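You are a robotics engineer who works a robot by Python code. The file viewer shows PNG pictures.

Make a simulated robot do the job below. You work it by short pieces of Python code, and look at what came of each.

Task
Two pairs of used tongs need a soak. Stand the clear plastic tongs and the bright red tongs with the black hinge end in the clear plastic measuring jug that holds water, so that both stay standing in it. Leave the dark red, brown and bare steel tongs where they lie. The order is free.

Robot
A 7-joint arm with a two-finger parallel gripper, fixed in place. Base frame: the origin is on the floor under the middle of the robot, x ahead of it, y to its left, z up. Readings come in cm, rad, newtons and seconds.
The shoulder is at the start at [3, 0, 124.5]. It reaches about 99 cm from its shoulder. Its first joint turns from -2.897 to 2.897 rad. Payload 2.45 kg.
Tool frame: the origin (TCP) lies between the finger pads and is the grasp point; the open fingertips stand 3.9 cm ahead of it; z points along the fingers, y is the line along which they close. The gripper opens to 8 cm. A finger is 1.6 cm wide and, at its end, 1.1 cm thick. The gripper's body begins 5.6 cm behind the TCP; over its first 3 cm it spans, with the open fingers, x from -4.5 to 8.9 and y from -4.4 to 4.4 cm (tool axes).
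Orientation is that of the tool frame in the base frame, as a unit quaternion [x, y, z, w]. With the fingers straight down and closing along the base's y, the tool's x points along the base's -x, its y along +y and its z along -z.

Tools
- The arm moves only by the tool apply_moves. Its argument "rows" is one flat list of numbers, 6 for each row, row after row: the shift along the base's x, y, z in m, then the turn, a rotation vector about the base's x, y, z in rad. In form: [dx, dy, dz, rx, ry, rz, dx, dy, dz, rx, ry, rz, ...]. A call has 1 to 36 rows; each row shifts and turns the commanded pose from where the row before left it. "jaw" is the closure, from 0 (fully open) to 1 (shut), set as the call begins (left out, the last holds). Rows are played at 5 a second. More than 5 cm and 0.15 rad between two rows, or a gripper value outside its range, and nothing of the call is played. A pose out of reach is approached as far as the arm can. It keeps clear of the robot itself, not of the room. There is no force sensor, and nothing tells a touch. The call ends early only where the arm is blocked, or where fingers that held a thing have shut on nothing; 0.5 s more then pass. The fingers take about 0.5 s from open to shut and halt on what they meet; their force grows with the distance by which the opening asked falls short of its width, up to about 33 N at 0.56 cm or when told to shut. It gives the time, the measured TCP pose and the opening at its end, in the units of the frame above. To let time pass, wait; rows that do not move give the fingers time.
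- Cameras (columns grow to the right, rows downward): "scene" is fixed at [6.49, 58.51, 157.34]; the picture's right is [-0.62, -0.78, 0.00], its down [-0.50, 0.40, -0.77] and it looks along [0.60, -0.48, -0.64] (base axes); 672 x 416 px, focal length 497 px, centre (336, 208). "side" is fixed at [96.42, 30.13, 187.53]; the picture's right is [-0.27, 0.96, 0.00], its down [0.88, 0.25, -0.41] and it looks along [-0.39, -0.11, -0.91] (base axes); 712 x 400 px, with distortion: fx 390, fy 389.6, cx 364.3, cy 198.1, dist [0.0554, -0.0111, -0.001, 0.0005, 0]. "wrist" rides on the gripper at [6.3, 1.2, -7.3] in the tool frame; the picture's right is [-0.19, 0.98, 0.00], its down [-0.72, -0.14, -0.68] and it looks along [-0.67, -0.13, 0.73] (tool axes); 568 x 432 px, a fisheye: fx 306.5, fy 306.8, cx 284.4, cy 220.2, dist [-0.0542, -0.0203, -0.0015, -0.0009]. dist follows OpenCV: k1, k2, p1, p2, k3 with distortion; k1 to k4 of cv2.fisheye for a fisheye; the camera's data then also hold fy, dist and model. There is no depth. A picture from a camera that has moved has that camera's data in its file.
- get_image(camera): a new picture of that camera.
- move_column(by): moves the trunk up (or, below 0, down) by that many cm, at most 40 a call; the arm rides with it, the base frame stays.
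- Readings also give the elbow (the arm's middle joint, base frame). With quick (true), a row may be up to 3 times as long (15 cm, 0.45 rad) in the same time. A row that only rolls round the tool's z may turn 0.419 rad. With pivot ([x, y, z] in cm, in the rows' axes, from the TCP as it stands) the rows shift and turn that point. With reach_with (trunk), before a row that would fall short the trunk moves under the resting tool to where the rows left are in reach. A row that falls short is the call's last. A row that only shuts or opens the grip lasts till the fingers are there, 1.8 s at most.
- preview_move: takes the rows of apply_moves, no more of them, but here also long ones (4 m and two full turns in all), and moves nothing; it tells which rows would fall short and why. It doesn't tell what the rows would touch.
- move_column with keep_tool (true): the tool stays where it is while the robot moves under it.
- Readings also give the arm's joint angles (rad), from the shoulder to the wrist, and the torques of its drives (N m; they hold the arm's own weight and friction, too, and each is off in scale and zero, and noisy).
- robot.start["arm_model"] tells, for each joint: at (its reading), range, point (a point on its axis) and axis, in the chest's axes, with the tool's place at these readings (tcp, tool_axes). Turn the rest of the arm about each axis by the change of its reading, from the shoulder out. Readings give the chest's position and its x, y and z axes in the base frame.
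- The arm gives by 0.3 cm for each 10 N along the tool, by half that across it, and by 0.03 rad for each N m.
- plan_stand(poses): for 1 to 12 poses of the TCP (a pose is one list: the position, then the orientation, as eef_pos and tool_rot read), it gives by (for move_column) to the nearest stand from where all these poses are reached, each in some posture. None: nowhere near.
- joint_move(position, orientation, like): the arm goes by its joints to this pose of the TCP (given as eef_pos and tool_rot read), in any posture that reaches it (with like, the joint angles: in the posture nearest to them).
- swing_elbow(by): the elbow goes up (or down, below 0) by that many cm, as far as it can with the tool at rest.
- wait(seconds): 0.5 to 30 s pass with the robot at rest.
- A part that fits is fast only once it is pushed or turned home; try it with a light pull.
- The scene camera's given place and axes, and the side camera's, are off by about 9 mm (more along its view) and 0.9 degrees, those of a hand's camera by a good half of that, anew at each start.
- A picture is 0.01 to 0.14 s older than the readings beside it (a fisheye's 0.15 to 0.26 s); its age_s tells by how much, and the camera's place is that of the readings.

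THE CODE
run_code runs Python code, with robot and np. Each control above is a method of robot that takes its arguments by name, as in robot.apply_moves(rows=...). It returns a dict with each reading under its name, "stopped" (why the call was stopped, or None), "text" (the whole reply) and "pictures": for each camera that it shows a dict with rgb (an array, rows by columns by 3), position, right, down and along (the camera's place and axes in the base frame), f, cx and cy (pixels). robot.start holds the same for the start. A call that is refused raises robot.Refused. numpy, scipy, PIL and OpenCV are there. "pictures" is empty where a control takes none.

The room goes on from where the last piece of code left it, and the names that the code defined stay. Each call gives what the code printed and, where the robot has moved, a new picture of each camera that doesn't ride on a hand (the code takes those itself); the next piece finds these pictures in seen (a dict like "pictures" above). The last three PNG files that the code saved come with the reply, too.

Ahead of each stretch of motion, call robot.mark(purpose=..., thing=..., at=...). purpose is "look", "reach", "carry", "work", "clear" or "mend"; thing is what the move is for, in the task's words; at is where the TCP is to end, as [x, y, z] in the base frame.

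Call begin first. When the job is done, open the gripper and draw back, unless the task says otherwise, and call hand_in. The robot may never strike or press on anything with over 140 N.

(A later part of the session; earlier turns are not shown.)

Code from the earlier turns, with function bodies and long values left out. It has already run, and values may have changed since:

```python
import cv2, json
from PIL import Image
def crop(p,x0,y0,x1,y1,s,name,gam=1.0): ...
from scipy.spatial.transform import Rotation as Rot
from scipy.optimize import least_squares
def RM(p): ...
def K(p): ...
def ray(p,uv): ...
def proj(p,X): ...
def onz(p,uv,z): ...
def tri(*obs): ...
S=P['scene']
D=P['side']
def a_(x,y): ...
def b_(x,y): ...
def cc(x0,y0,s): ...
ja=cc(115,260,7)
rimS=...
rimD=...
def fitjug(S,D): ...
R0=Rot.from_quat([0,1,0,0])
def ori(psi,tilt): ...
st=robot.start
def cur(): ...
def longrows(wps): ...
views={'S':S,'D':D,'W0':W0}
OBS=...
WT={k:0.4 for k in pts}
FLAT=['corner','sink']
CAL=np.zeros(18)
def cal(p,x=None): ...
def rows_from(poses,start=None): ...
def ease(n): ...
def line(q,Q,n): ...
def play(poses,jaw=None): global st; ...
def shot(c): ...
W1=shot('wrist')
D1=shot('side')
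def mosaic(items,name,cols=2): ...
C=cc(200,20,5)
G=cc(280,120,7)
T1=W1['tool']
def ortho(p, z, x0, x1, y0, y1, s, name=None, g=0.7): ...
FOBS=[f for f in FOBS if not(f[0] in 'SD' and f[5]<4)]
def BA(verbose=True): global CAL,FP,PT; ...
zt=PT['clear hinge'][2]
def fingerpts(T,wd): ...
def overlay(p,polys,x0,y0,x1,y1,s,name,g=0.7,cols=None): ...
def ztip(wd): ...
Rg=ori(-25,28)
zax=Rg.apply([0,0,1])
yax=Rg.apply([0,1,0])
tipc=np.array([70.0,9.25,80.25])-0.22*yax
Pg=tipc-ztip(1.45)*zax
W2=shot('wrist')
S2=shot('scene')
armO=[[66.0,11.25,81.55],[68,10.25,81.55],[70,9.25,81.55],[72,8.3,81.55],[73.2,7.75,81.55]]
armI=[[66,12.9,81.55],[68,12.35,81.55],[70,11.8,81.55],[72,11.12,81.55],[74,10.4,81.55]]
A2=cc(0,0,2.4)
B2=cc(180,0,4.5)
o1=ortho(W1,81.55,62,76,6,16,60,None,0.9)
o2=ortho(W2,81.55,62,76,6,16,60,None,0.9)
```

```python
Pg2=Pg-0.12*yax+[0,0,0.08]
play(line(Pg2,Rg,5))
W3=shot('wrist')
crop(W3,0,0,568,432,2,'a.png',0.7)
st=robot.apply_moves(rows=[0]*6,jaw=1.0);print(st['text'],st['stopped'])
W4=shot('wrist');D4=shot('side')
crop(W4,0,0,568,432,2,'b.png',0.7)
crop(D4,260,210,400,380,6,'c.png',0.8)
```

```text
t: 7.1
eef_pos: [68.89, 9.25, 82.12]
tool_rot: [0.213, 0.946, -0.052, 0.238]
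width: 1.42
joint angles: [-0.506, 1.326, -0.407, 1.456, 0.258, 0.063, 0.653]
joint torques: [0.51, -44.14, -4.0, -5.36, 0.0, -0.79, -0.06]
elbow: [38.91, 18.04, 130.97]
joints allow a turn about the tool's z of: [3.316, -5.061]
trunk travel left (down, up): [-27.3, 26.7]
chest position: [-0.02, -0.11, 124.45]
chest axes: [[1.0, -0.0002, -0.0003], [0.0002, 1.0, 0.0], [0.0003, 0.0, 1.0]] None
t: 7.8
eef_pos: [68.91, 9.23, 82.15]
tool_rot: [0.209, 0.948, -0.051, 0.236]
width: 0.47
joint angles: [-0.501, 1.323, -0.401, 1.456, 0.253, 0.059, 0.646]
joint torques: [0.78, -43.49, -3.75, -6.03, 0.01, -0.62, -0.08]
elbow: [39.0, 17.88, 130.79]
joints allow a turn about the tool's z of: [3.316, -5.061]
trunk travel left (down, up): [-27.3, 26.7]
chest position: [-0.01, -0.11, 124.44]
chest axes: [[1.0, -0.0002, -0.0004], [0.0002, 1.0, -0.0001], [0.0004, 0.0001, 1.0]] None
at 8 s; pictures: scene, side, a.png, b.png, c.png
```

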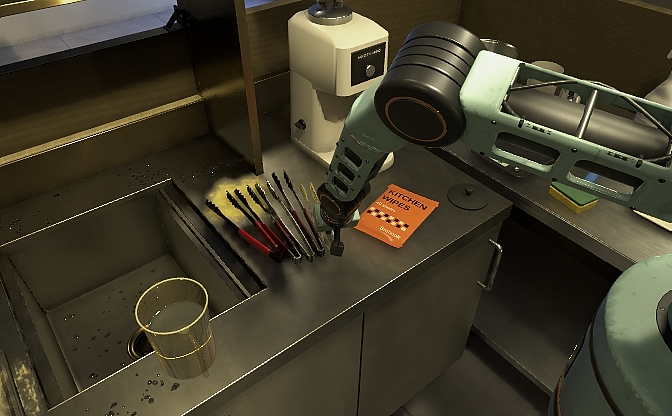

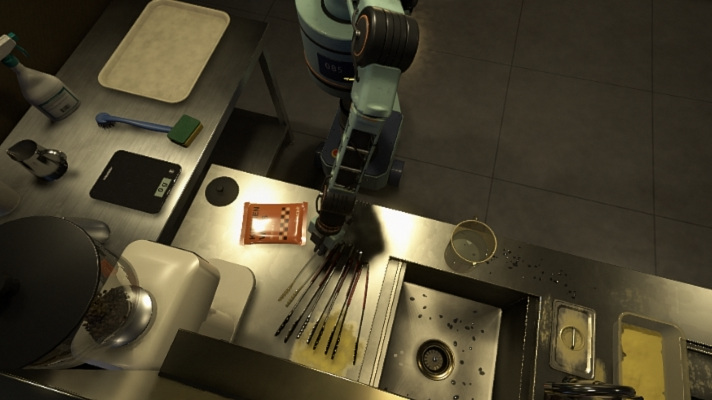

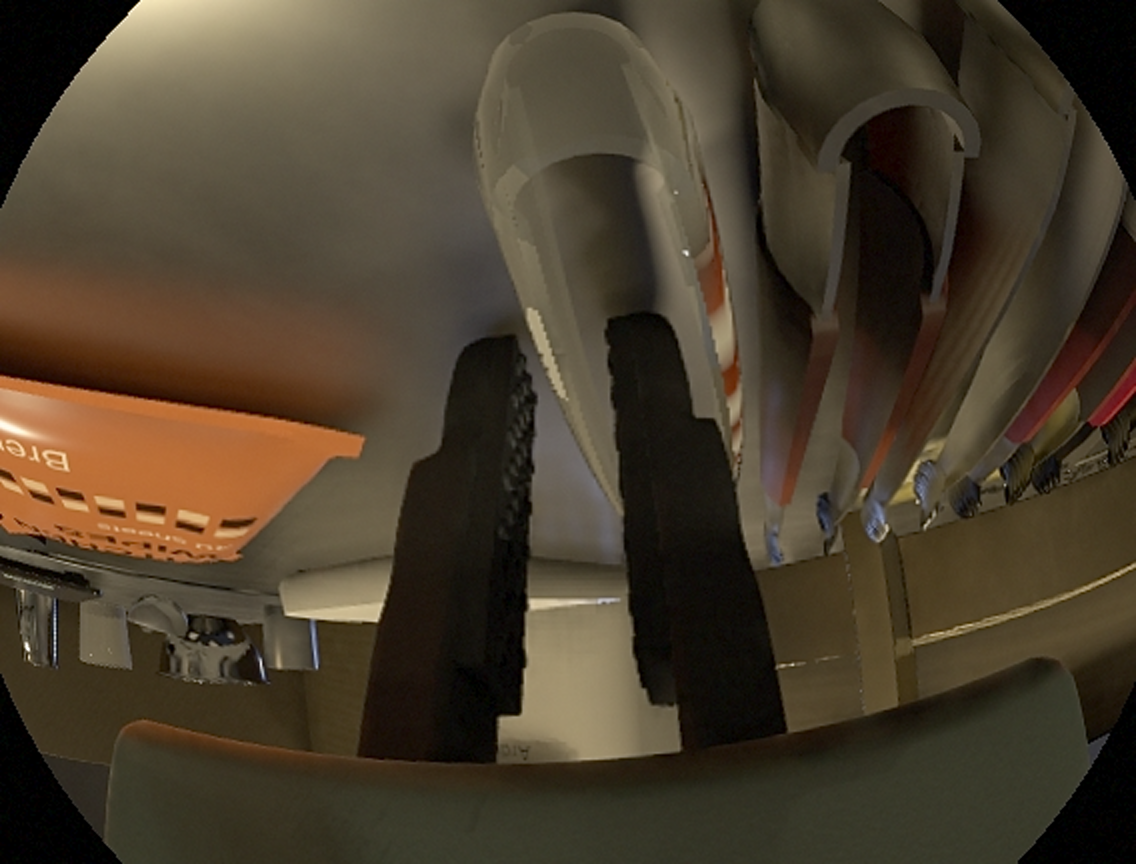

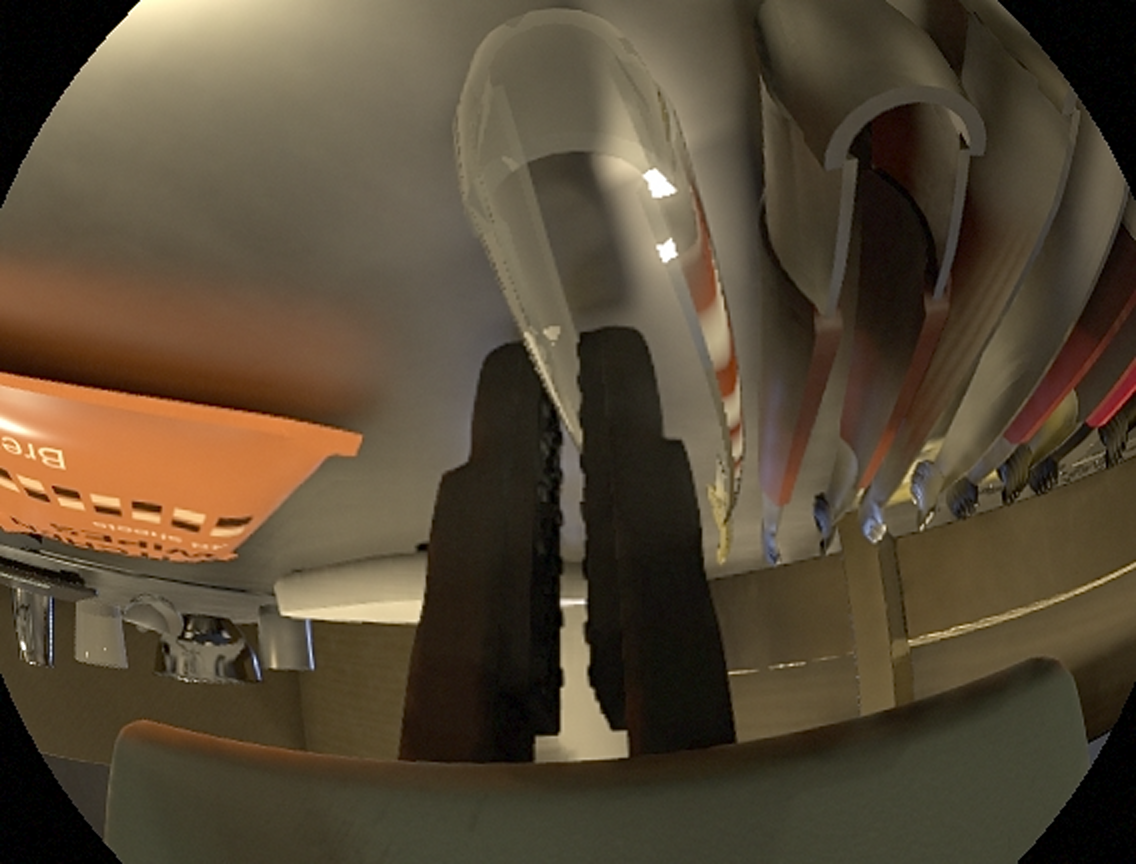

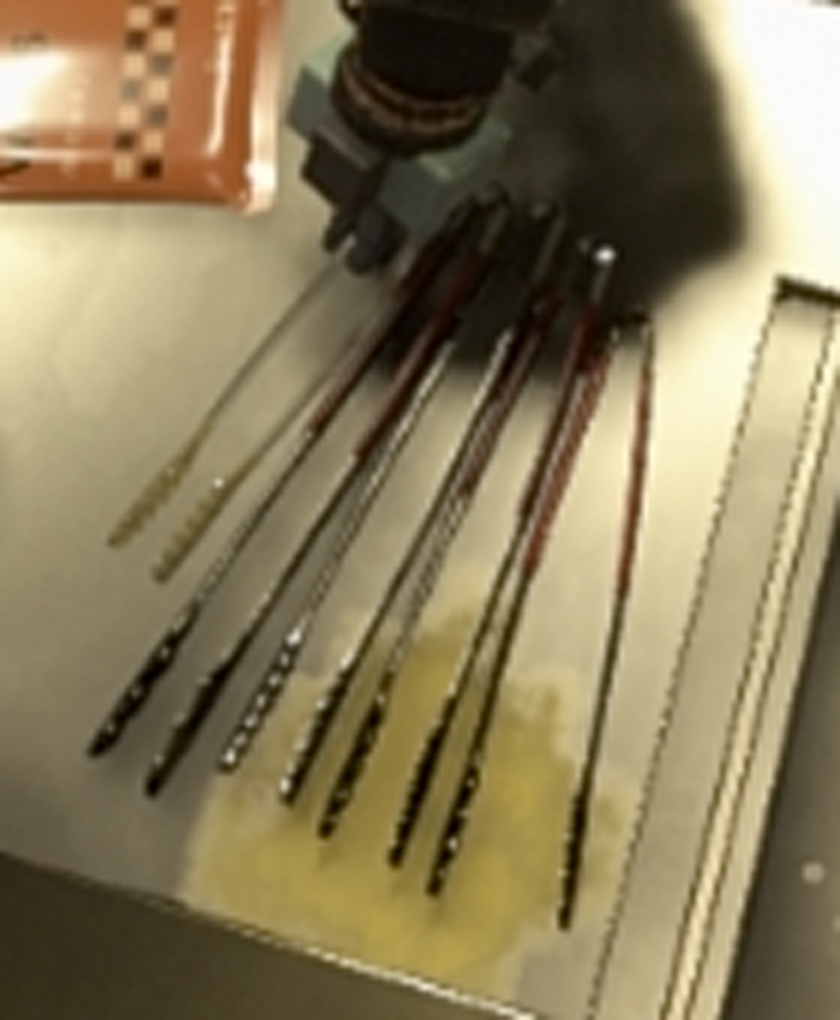

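```python
Cc=cc(260,210,6)
t1=onz(cal(D4),Cc(110,547),81.1);t2=onz(cal(D4),Cc(157,582),81.1)
hg=onz(cal(W4),(575/2,140/2),81.7);hg[2]=80.75
print(t1,t2,hg,tri((cal(D4),Cc(157,582)),(cal(W4),(722/2,560/2))))
def tongframe(t1,t2,hg,T):
    o=(t1+t2)/2;a=hg-o;L=np.linalg.norm(a);a/=L
    n=np.array([0,0,1.]);n-=a*(a@n);n/=np.linalg.norm(n);s=np.cross(n,a)
    Rt=Rot.from_matrix(np.c_[a,s,n])
    return T[1].inv().apply(o-T[0]),T[1].inv()*Rt,L
oC,RC,LC=tongframe(t1,t2,hg,cur());print(oC,RC.as_matrix(),LC)
def toolfor(tip,az,lean,o,Rr):
    u=np.array([np.cos(np.radians(az)),np.sin(np.radians(az)),0]);z=np.array([0,0,1.]);th=np.radians(lean)
    a=np.sin(th)*u+np.cos(th)*z;n=-np.cos(th)*u+np.sin(th)*z
    R=Rot.from_matrix(np.c_[a,np.cross(n,a),n])*Rr.inv()
    return np.array(tip)-R.apply(o),R
def tongpts(T,o,Rr,L,prof,hh=0.9):
    out=[]
    for sg in(1,-1):
        for h in(hh,-hh):
            out.append([T[0]+T[1].apply(o+Rr.apply([d,sg*wv,h])) for d,wv in prof])
    return out
profC=[(0,1.25),(6,1.3),(11,1.65),(17,1.3),(LC-.7,.7),(LC,0)]
JC=np.array([60.3,48.1]);AZ=100;U=np.array([np.cos(np.radians(AZ)),np.sin(np.radians(AZ)),0])
Ph,Rh=toolfor(np.r_[JC,97.5]-0.8*U,AZ,17,oC,RC);Pf,Rf=toolfor(np.r_[JC,80.5]-0.8*U,AZ,17,oC,RC)
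print(Ph,Pf,Rh.as_matrix())
def bez(P,s):
    P=[np.array(p,float) for p in P]
    while len(P)>1: P=[a+(b-a)*s for a,b in zip(P[:-1],P[1:])]
    return P[0]
def sm(x): x=np.clip(x,0,1); return x*x*(3-2*x)
def eul(R):
    # heading, pitch, roll relative to fingers-down
    return (R*R0.inv()).as_euler('ZYX')
def carry(ctrl,Q,n,r0=0.15,r1=0.97,p0=None,p1=None):
    p,R=cur();e0,e1=eul(R),eul(Q);out=[]
    p0=r0 if p0 is None else p0;p1=r1 if p1 is None else p1
    for t in np.arange(1,n+1)/n:
        k=sm((t-r0)/(r1-r0));k2=sm((t-p0)/(p1-p0))
        out.append((bez([p]+ctrl,sm(t)),Rot.from_euler('ZYX',e0+(e1-e0)*np.array([k,k2,k]))*R0))
    return out
p,R=cur()
path=carry([p+[-1.5,-0.3,20],[62,22,123],Ph+[0,-6,6],Ph],Rh,26,0.2,0.97,0.14,0.9)
for q,Q in path: print(q,q+Q.apply(oC),np.degrees(eul(Q)))
rw=rows_from(path);print(np.linalg.norm(np.reshape(rw,(-1,6))[:,3:],axis=1).max())
print(robot.preview_move(rows=rw+[0,0,-.17,0,0,0])['text'])
```

```text
[85.43   3.145 81.1  ] [86.309  5.674 81.1  ] [64.459 12.442 80.75 ] (array([86.322,  5.631, 82.346]), [np.float64(0.33), np.float64(0.33)])
[-14.892   2.747   9.091] [[ 0.888 -0.067 -0.455]
 [-0.075 -0.997  0.001]
 [-0.454  0.033 -0.891]] 22.870410985016868
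[ 58.345  50.874 114.672] [58.345 50.874 97.672] [[-0.055  0.986 -0.158]
 [ 0.696  0.151  0.702]
 [ 0.716 -0.071 -0.694]]
[68.884  9.226 82.496] [85.843  4.405 81.446] [-24.897 -27.934   0.127]
[68.802  9.232 83.498] [85.762  4.412 82.448] [-24.897 -27.934   0.127]
[68.658  9.294 85.102] [85.617  4.473 84.052] [-24.897 -27.934   0.127]
[68.438  9.475 87.244] [85.396  4.655 86.172] [-24.897 -27.862   0.127]
[68.13   9.849 89.852] [85.071  5.037 88.499] [-24.897 -26.935   0.127]
[67.725 10.491 92.835] [84.591  5.614 90.904] [-25.18  -25.032   0.099]
[67.217 11.465 96.085] [83.879  6.3   93.314] [-26.278 -22.268  -0.01 ]
[66.611 12.824 99.478] [82.908  7.194 95.65 ] [-28.121 -18.756  -0.191]
[ 65.914  14.595 102.884] [81.657  8.389 97.823] [-30.617 -14.612  -0.437]
[ 65.145  16.783 106.167] [80.122  9.964 99.752] [-33.676  -9.949  -0.738]
[ 64.325  19.363 109.205] [ 78.319  11.97  101.364] [-37.206  -4.884  -1.086]
[ 63.481  22.28  111.887] [ 76.296  14.43  102.607] [-41.119   0.471  -1.471]
[ 62.642  25.457 114.132] [ 74.121  17.328 103.45 ] [-45.322   5.999  -1.885]
[ 61.835  28.794 115.889] [ 71.885  20.609 103.891] [-49.725  11.587  -2.318]
[ 61.086  32.177 117.141] [ 69.689  24.177 103.953] [-54.238  17.12   -2.763]
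[ 60.415  35.489 117.905] [ 67.629  27.9   103.682] [-58.77   22.484  -3.209]
[ 59.839  38.617 118.229] [ 65.789  31.625 103.14 ] [-63.231  27.563  -3.648]
[ 59.365  41.463 118.183] [ 64.226  35.191 102.403] [-67.529  32.244  -4.072]
[ 58.996  43.951 117.854] [ 62.969  38.447 101.548] [-71.574  36.411  -4.47 ]
[ 58.725  46.035 117.336] [ 62.017  41.264 100.652] [-75.276  39.95   -4.835]
[ 58.543  47.7   116.721] [61.341 43.55  99.782] [-78.544  42.747  -5.156]
[ 58.432  48.96  116.093] [60.897 45.25  99.001] [-81.288  44.686  -5.427]
[ 58.374  49.857 115.523] [60.632 46.346 98.361] [-83.416  45.654  -5.636]
[ 58.351  50.441 115.07 ] [60.496 46.903 97.899] [-84.838  45.744  -5.776]
[ 58.345  50.768 114.776] [60.441 47.207 97.603] [-85.464  45.744  -5.838]
[ 58.345  50.874 114.672] [60.439 47.312 97.5  ] [-85.486  45.744  -5.84 ]
0.1236663633053815
every row is in reach
at 8 s; pictures: scene, side
```

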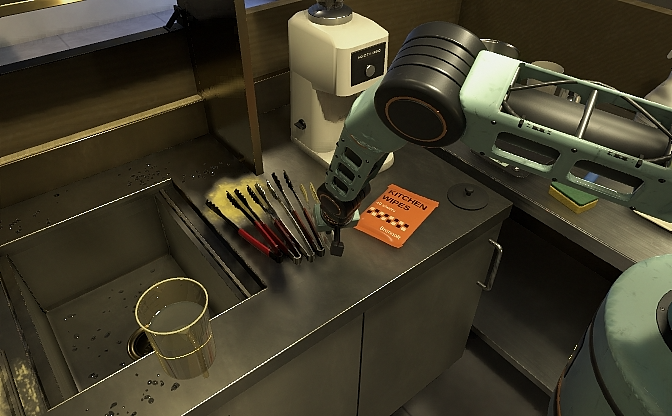

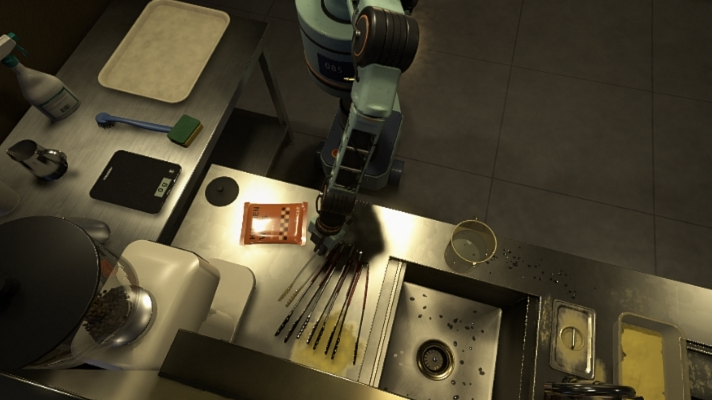

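```python
robot.mark(purpose='carry',thing='clear plastic tongs',at=[float(v) for v in Pf])
play(path)
W5=shot('wrist');S5=shot('scene');D5=shot('side')
def circ(c,z,r): 
    t=np.linspace(0,2*np.pi,60);return np.c_[c[0]+r*np.cos(t),c[1]+r*np.sin(t),np.full(60,z)]
jug=[circ(JC,94.7,5.44),circ(JC,80.0,4.6)]
tp=tongpts(cur(),oC,RC,LC,profC)
overlay(W5,jug+tp,0,0,568,432,2.4,'a.png',.7)
overlay(S5,jug+tp,90,160,290,400,4.5,'b.png',.7)
overlay(D5,jug+tp,420,170,540,290,8,'c.png',.7)
```

```text
t: 13.6
eef_pos: [58.24, 50.86, 114.58]
tool_rot: [0.613, 0.688, 0.227, -0.316]
width: 0.47
joint angles: [-0.616, 0.939, -0.105, 1.19, 1.052, 1.005, 1.422]
joint torques: [0.49, -45.06, -0.58, -10.37, 0.55, 0.42, -0.05]
elbow: [31.98, 20.15, 145.24]
joints allow a turn about the tool's z of: [1.571, -5.411]
trunk travel left (down, up): [-27.3, 26.7]
chest position: [0.0, -0.09, 124.44]
chest axes: [[1.0, -0.0002, -0.0005], [0.0002, 1.0, -0.0003], [0.0005, 0.0003, 1.0]] None
at 14 s; pictures: scene, side, a.png, b.png, c.png
```

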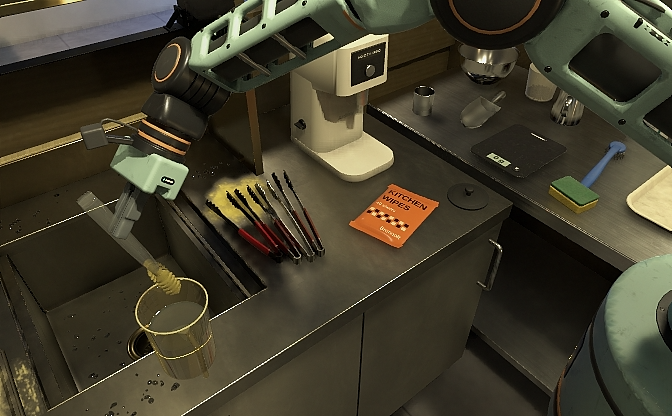

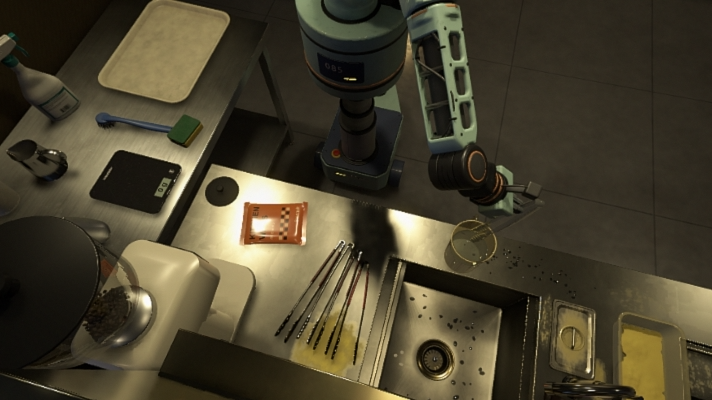

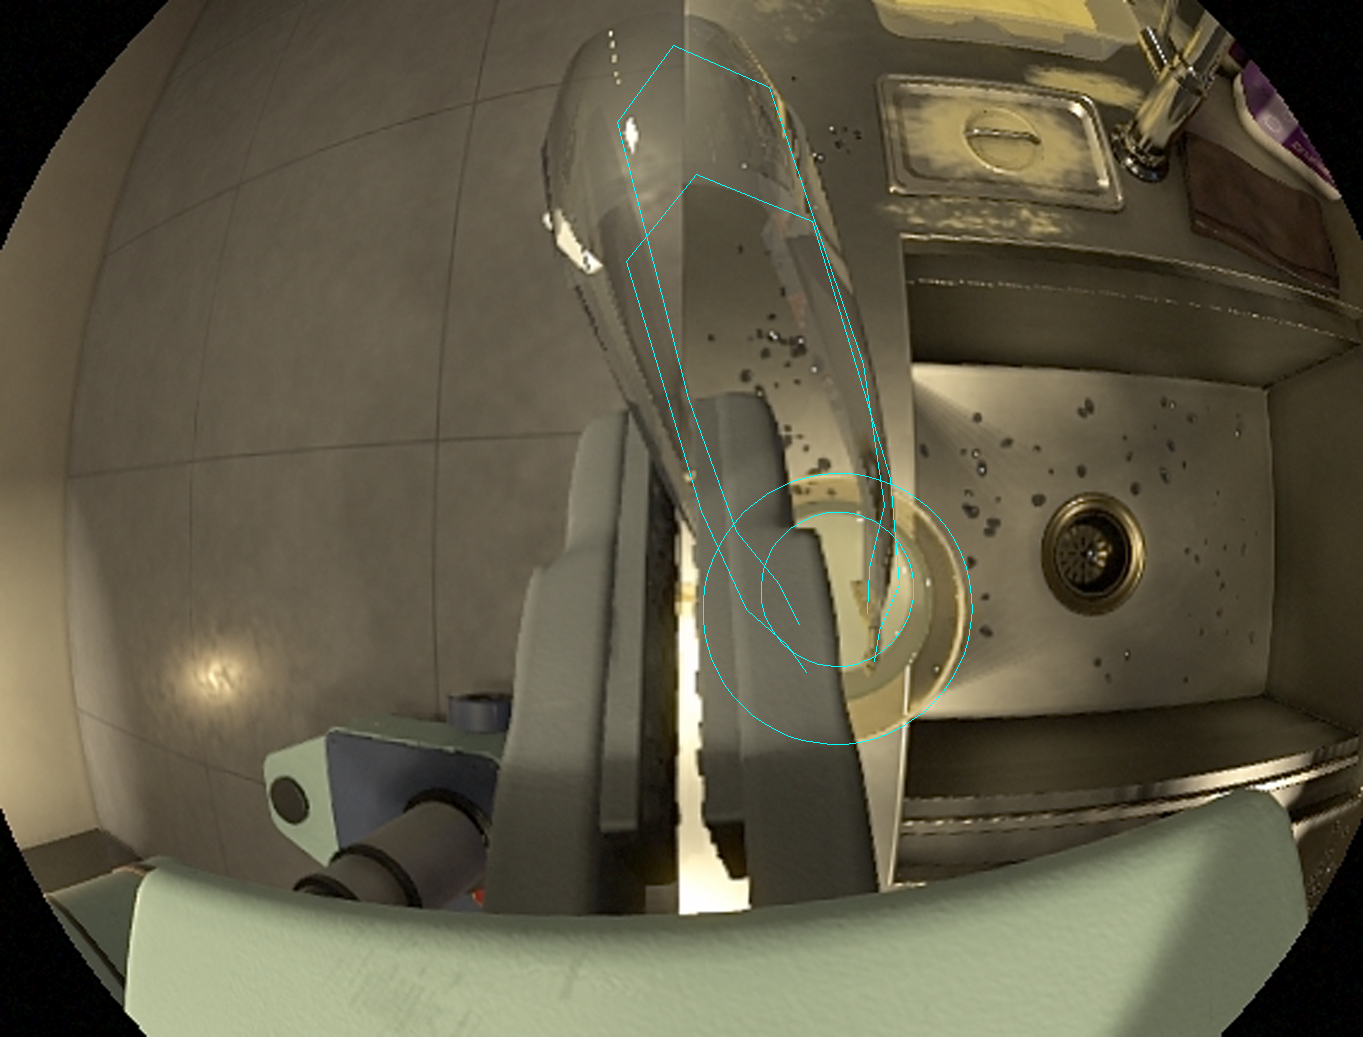

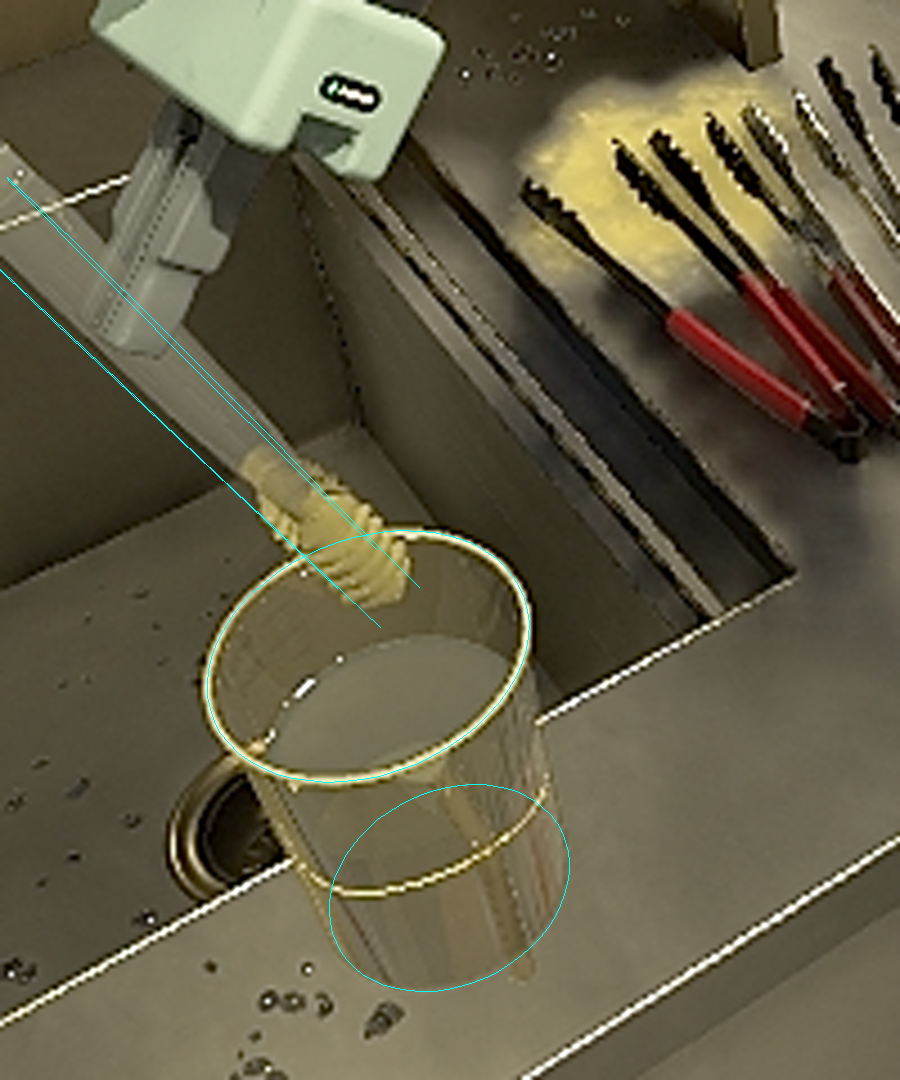

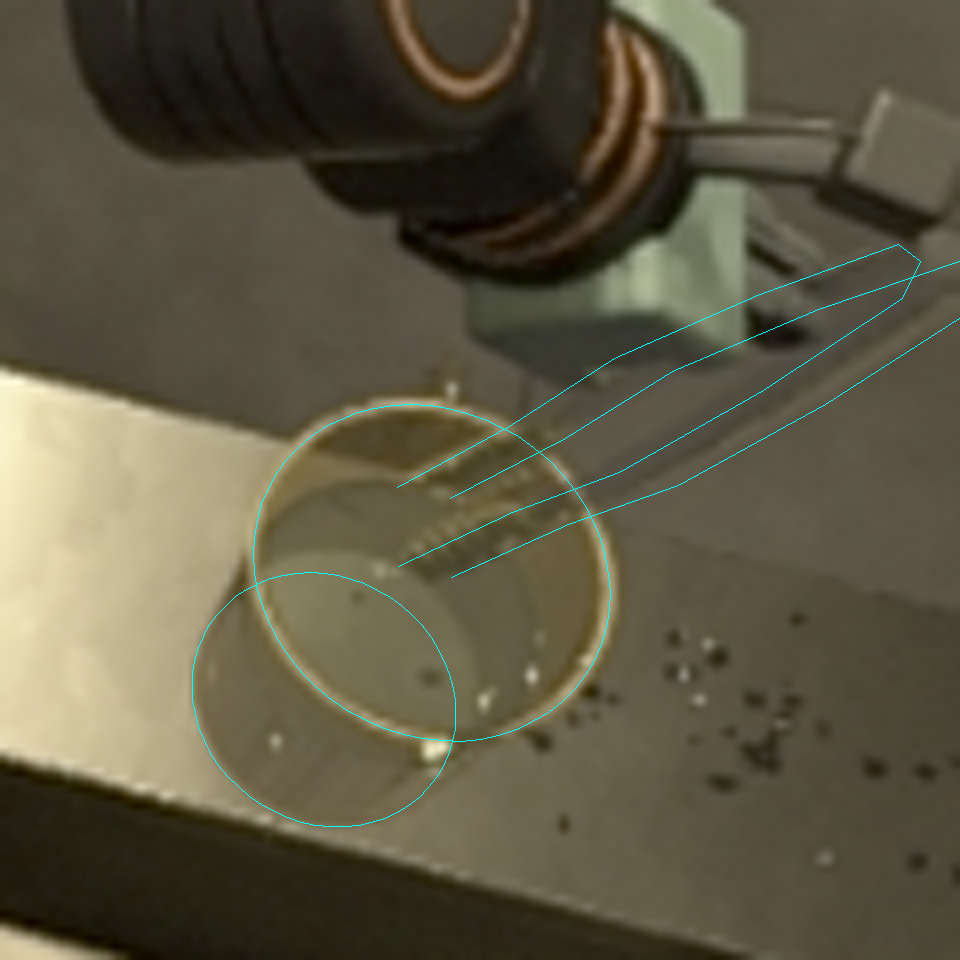

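```python
crop(W5,300,60,568,320,4.5,'a.png',0.7)
crop(D,380,240,620,400,5.5,'b.png',0.7)
crop(S5,60,130,220,320,6,'c.png',0.7)
```

```text
at 14 s; pictures: a.png, b.png, c.png
```

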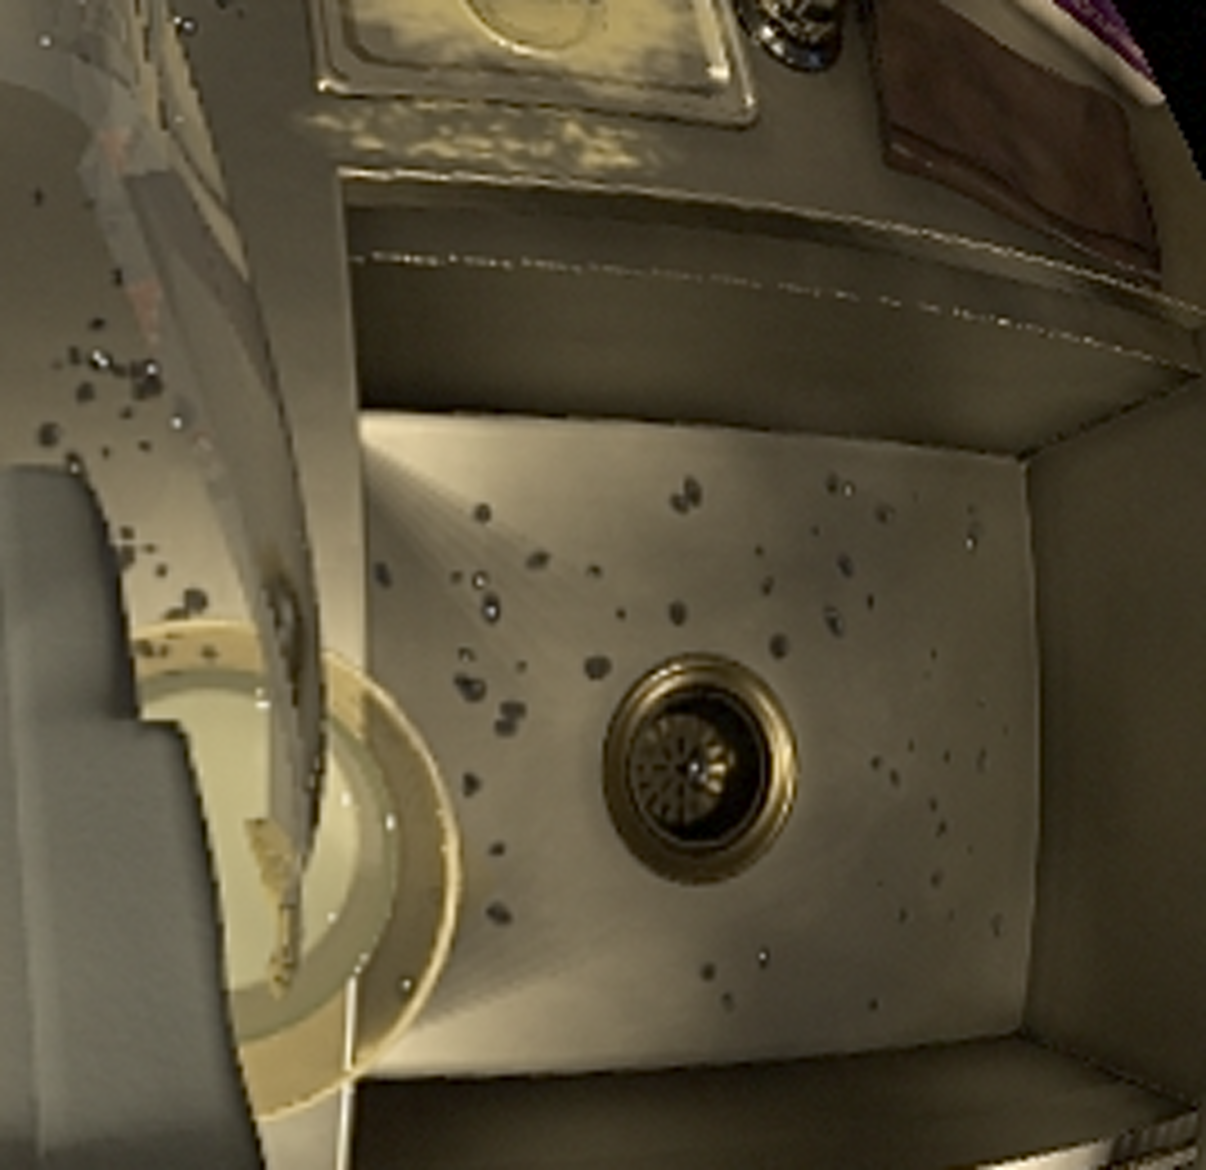

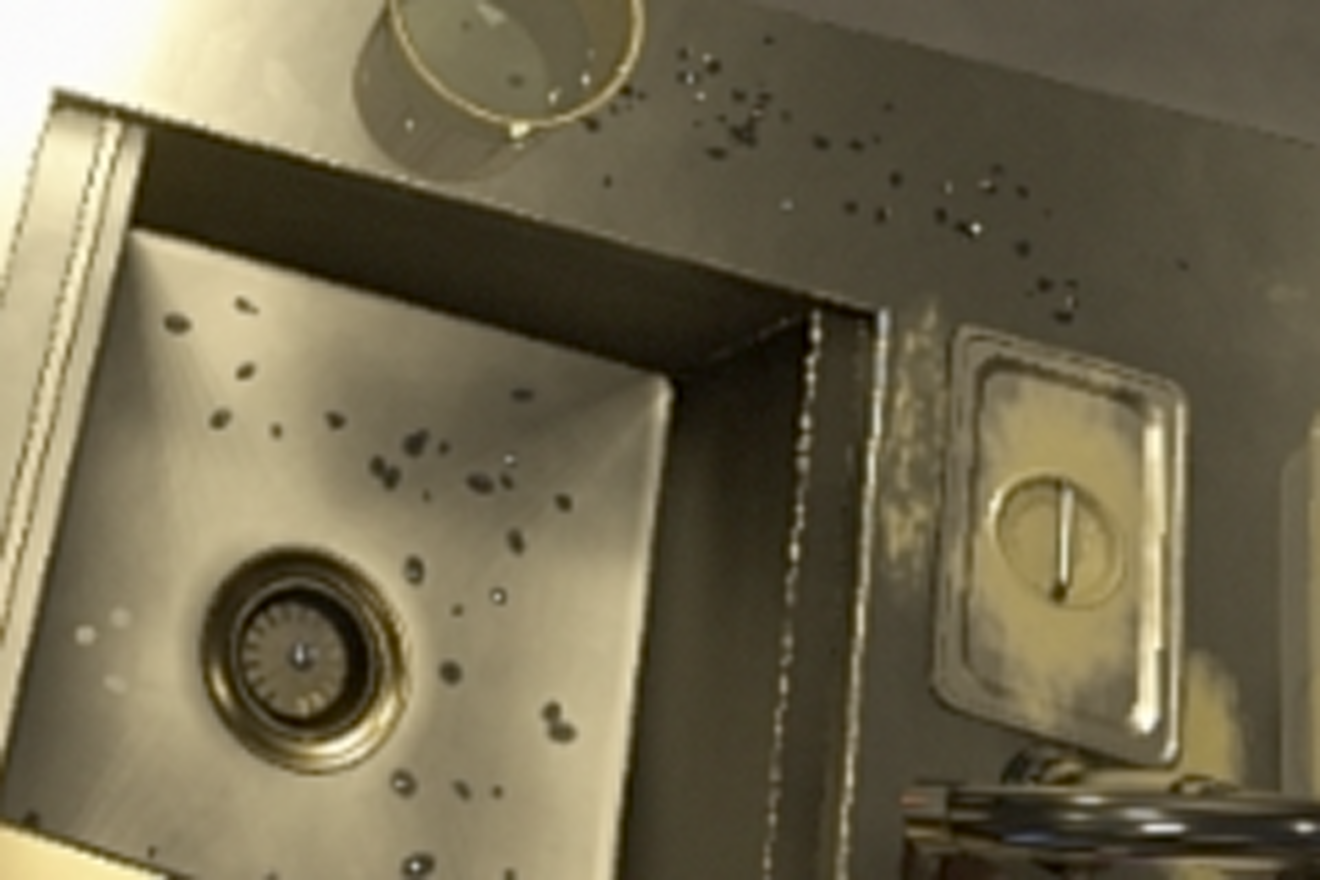

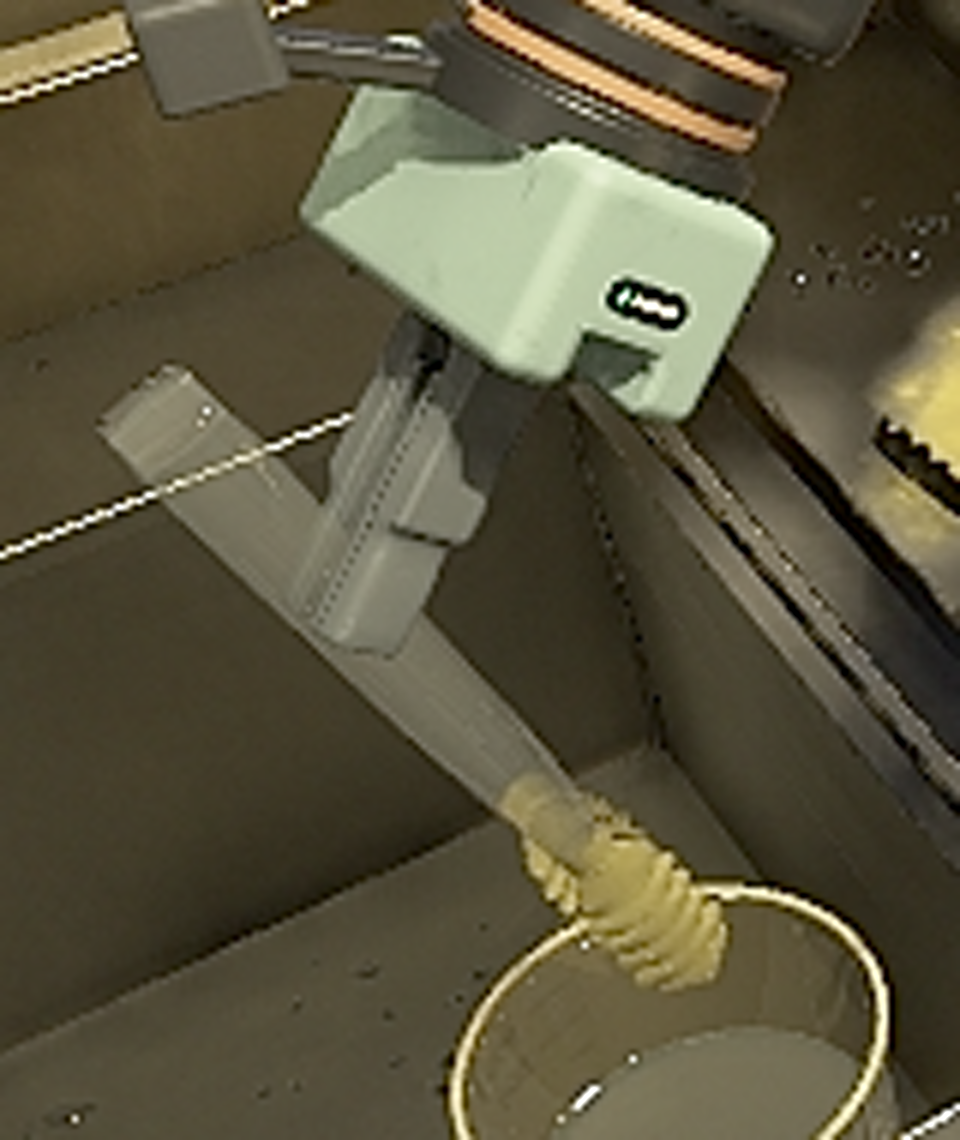

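```python
views['W5']=W5
A5=cc(300,60,4.5);B5=cc(380,240,5.5);C5=cc(60,130,6)
OBS['sink3']={'W5':A5(341,172),'D':B5(886,314)};FLAT.append('sink3')
OBS['d1']={'W5':A5(597,667),'D':B5(414,570)}
OBS['d2']={'W5':A5(678,612),'D':B5(450,672)}
OBS['d3']={'W5':A5(499,913),'D':B5(177,323)}
OBS['d4']={'W5':A5(483,513),'D':B5(563,502)}
OBS['d5']={'W5':A5(48,434),'D':B5(821,143)};FLAT.append('d5')
OBS['d6']={'W5':A5(195,600),'D':B5(592,123),'S':ja(243,857)};FLAT.append('d6')
OBS['sb']={'W5':A5(1025,1035),'S':C5(655,738)}
for n in ['sink3','d1','d2','d3','d4','d5','d6','sb']: print(n,tri(*[(cal(views[v]),uv) for v,uv in OBS[n].items()]))
```

```text
sink3 (array([65.232, 70.818, 79.231]), [np.float64(0.08), np.float64(0.08)])
d1 (array([80.18 , 55.178, 55.145]), [np.float64(0.16), np.float64(0.16)])
d2 (array([84.957, 58.009, 55.222]), [np.float64(0.13), np.float64(0.13)])
d3 (array([72.529, 41.11 , 61.182]), [np.float64(2.5), np.float64(2.5)])
d4 (array([74.198, 62.917, 55.128]), [np.float64(0.12), np.float64(0.12)])
d5 (array([55.718, 64.669, 77.476]), [np.float64(3.16), np.float64(3.16)])
d6 (array([59.699, 55.614, 80.204]), [np.float64(0.2), np.float64(0.12), np.float64(0.11)])
sb (array([109.915,  34.624,  57.08 ]), [np.float64(0.32), np.float64(0.32)])
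at 14 s; pictures: none, as the robot has not moved
```

```python
del OBS['d3'],OBS['d5'];FLAT.remove('d5');WT['sb']=.4
BA(False)
rimW=[A5(*q) for q in [(150,630),(225,624),(350,668),(405,725),(443,800),(454,870),(440,960),(400,1035),(330,1092),(270,1112)]]
def fitrim(L):
    s=least_squares(lambda x:[np.linalg.norm(onz(cal(p),q,x[2])[:2]-x[:2])-x[3] for p,Q in L for q in Q],[60,48,94,5.4]);print(s.x,np.std(s.fun));return s.x
RIM=fitrim([(S,rimS),(D,rimD),(W5,rimW)])
fitjug(cal(S),cal(D))
print(cur()[0]+cur()[1].apply(oC))
Dd=cc(420,170,8)
print('far tip',tri((cal(W5),A5(281,975)),(cal(D5),Dd(413,570))))
print('near tip',tri((cal(S5),C5(698,978)),(cal(D5),Dd(417,490))))
print('hinge',tri((cal(S5),C5(135,390)),(cal(W5),(285,40))),cur()[0]+cur()[1].apply(oC+RC.apply([LC,0,0])))
```

```text
[[ 0.374  0.252 -0.333 -0.019  0.003 -0.004]
 [-0.158  0.03   0.111  0.004  0.002  0.003]
 [-0.079 -0.204  0.297 -0.002  0.008  0.002]] [ 0.749 -2.107 -0.587 79.908  0.238  0.22 ] [0.218 0.249 0.11  0.002 0.002 0.001 0.227 0.329 0.119 0.003 0.002 0.001 0.025 0.04  0.077 0.002 0.001 0.001 0.021 0.052 0.012 0.117 0.065 0.079]
[60.065 48.011 94.599  5.423] 0.05435921990652148
rim [60.086 48.02  94.594  5.438] 0.04583722250775195
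bot [60.202 48.005 80.073  4.592] 0.04201010520217194
water [88.36   5.547] 0.11818228307536507
[60.26  47.199 97.42 ]
far tip (array([61.607, 46.687, 98.246]), [np.float64(0.2), np.float64(0.2)])
near tip (array([59.022, 46.907, 97.664]), [np.float64(0.25), np.float64(0.25)])
hinge (array([ 59.418,  53.607, 120.061]), [np.float64(0.18), np.float64(0.18)]) [ 59.203  53.903 119.26 ]
at 14 s; pictures: none, as the robot has not moved
```

```python
JC=np.array([60.08,48.0])
Pf,Rf=toolfor(np.r_[JC,80.05]-0.45*U,AZ,17,oC,RC)
print(Pf)
robot.mark(purpose='carry',thing='clear plastic tongs',at=[float(v) for v in Pf])
play(line(Pf,Rf,12))
W6=shot('wrist');S6=shot('scene');D6=shot('side')
jug=[circ(JC,94.6,5.43),circ(JC,79.9,4.6)]
overlay(W6,jug,0,0,568,432,2.4,'a.png',.7)
overlay(S6,jug,90,220,240,400,6,'b.png',.7)
overlay(D6,jug,420,180,540,290,8,'c.png',.7)
```

```text
[58.064 51.118 97.222]
t: 16.5
eef_pos: [58.2, 51.19, 97.51]
tool_rot: [0.61, 0.689, 0.229, -0.316]
width: 0.47
joint angles: [-0.579, 1.215, -0.03, 1.129, 1.15, 0.864, 1.201]
joint torques: [-0.72, -44.6, 0.9, -7.56, 0.46, 0.56, -0.13]
elbow: [36.13, 21.32, 135.02]
joints allow a turn about the tool's z of: [1.745, -5.236]
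trunk travel left (down, up): [-27.3, 26.7]
chest position: [-0.03, -0.13, 124.45]
chest axes: [[1.0, -0.0002, -0.0002], [0.0002, 1.0, 0.0001], [0.0002, -0.0001, 1.0]] None
at 17 s; pictures: scene, side, a.png, b.png, c.png
```

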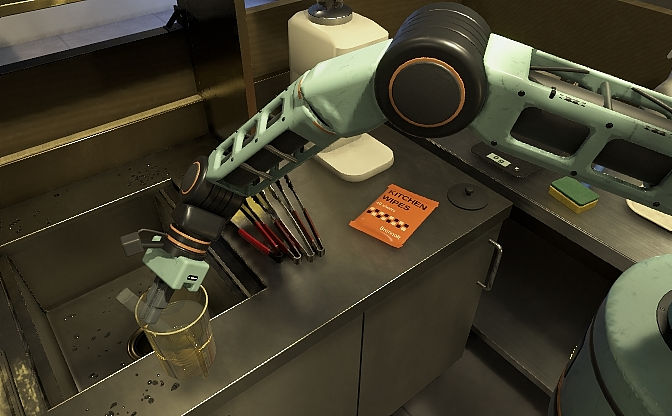

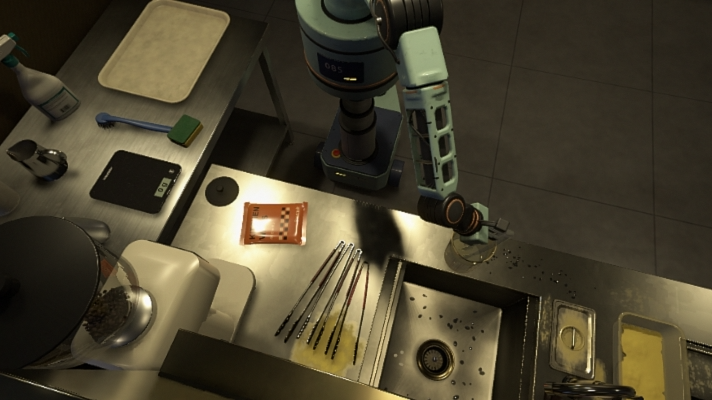

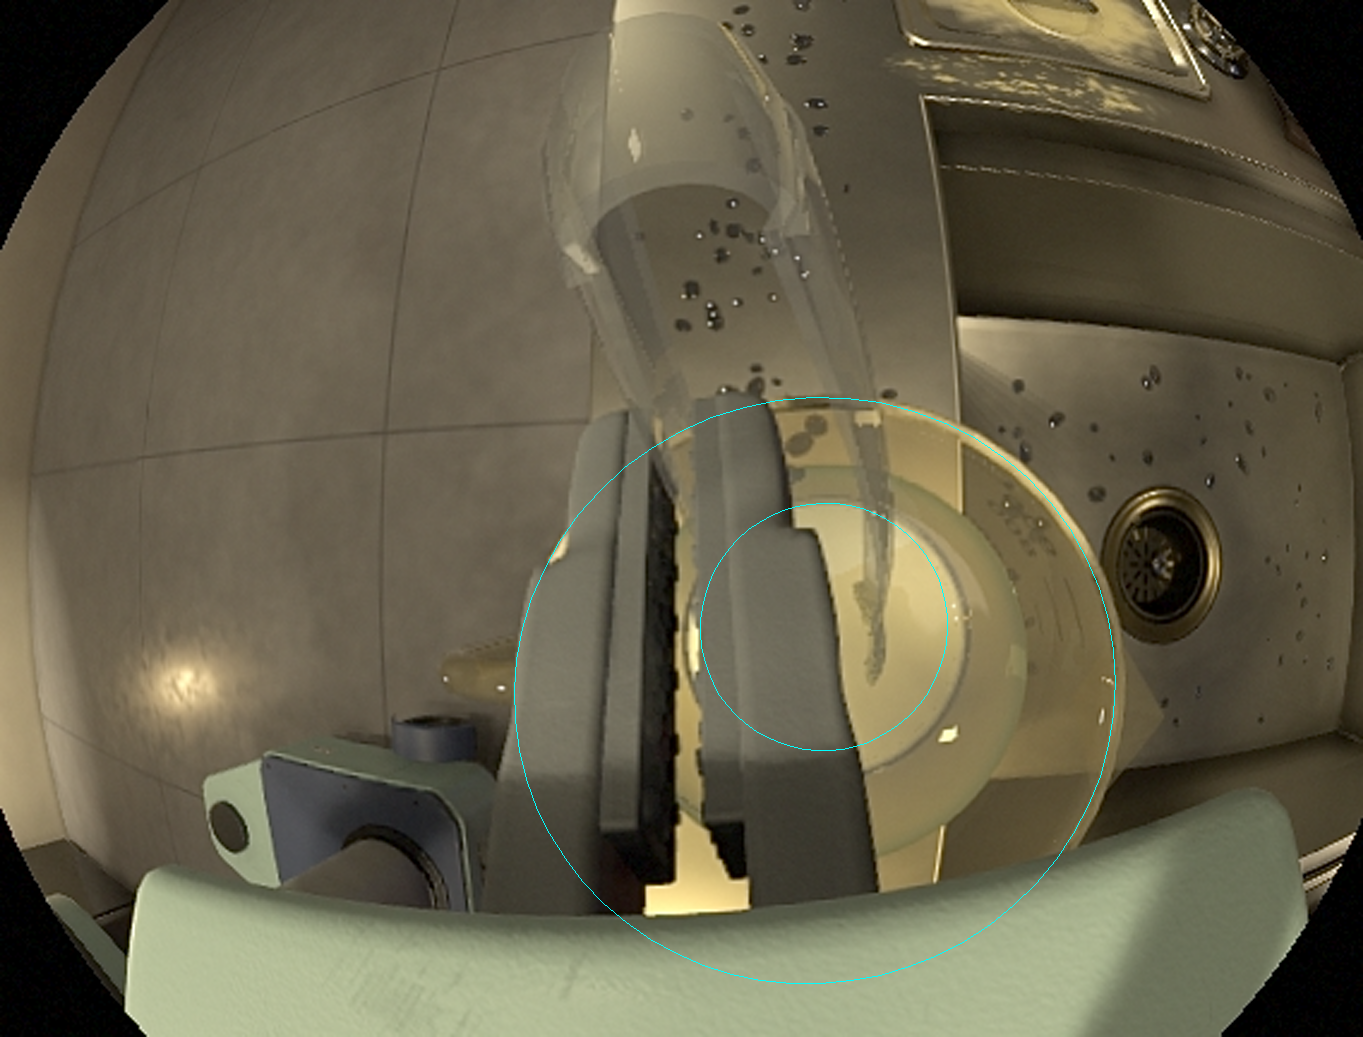

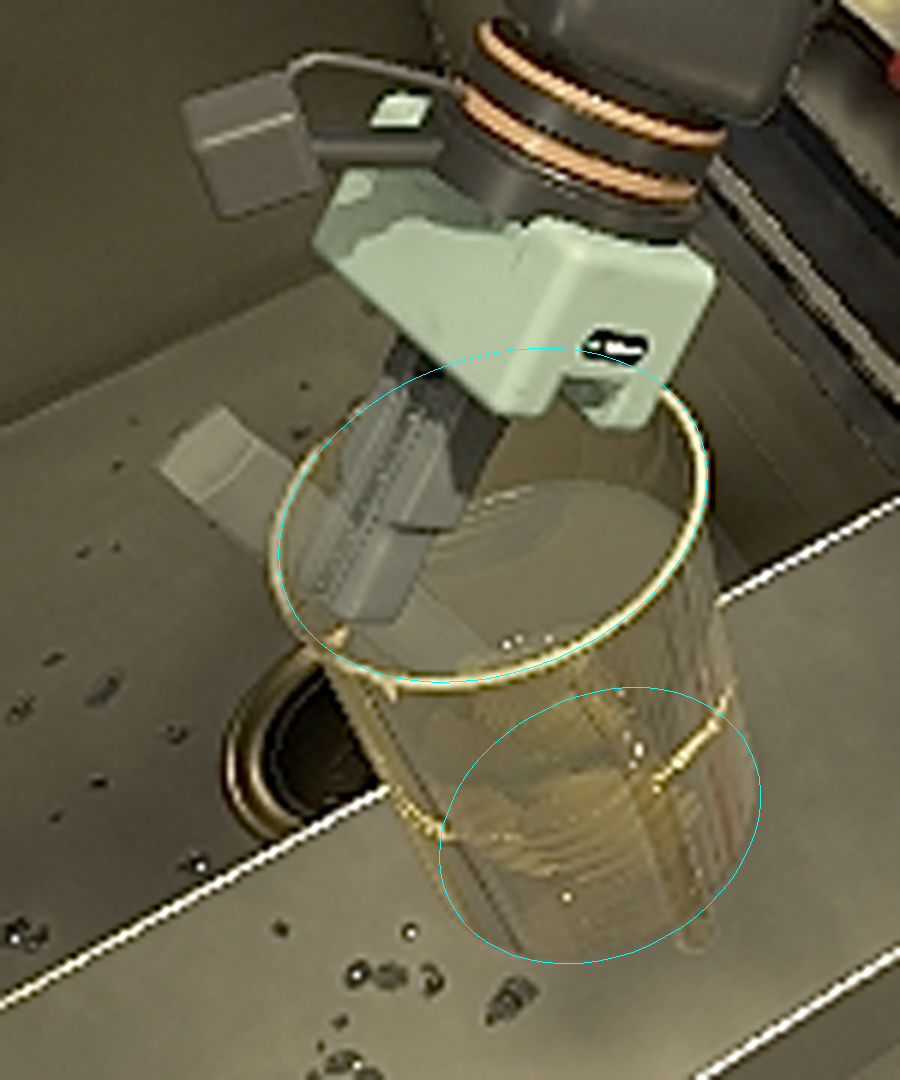

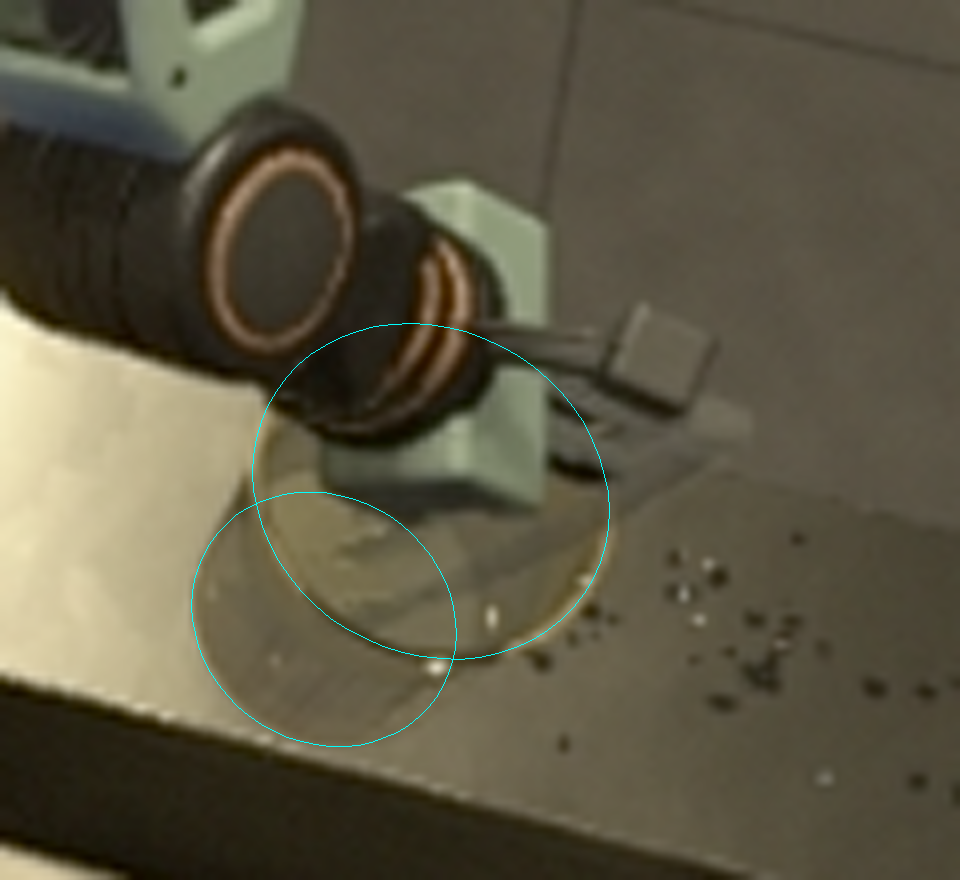

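```python
p,R=cur();zax=R.apply([0,0,1])
q=p-7*zax+[0,0,1.5]
robot.mark(purpose='clear',thing='clear plastic tongs',at=[float(v) for v in q])
play([(p,R)]+line(q,R,6),jaw=0.83)
W7=shot('wrist');S7=shot('scene');D7=shot('side')
overlay(W7,jug,0,0,568,432,2.4,'a.png',.7)
overlay(S7,jug,90,220,240,400,6,'b.png',.7)
overlay(D7,jug,420,180,540,290,8,'c.png',.7)
```

```text
t: 18.9
eef_pos: [59.2, 46.17, 103.77]
tool_rot: [0.608, 0.691, 0.229, -0.317]
width: 1.39
joint angles: [-0.517, 1.065, -0.04, 1.264, 1.114, 0.925, 1.18]
joint torques: [0.53, -45.89, 0.08, -8.8, 0.48, 0.67, -0.04]
elbow: [35.29, 18.42, 140.56]
joints allow a turn about the tool's z of: [1.745, -5.236]
trunk travel left (down, up): [-27.3, 26.7]
chest position: [-0.02, -0.1, 124.45]
chest axes: [[1.0, -0.0002, -0.0003], [0.0002, 1.0, -0.0001], [0.0003, 0.0001, 1.0]] None
at 19 s; pictures: scene, side, a.png, b.png, c.png
```

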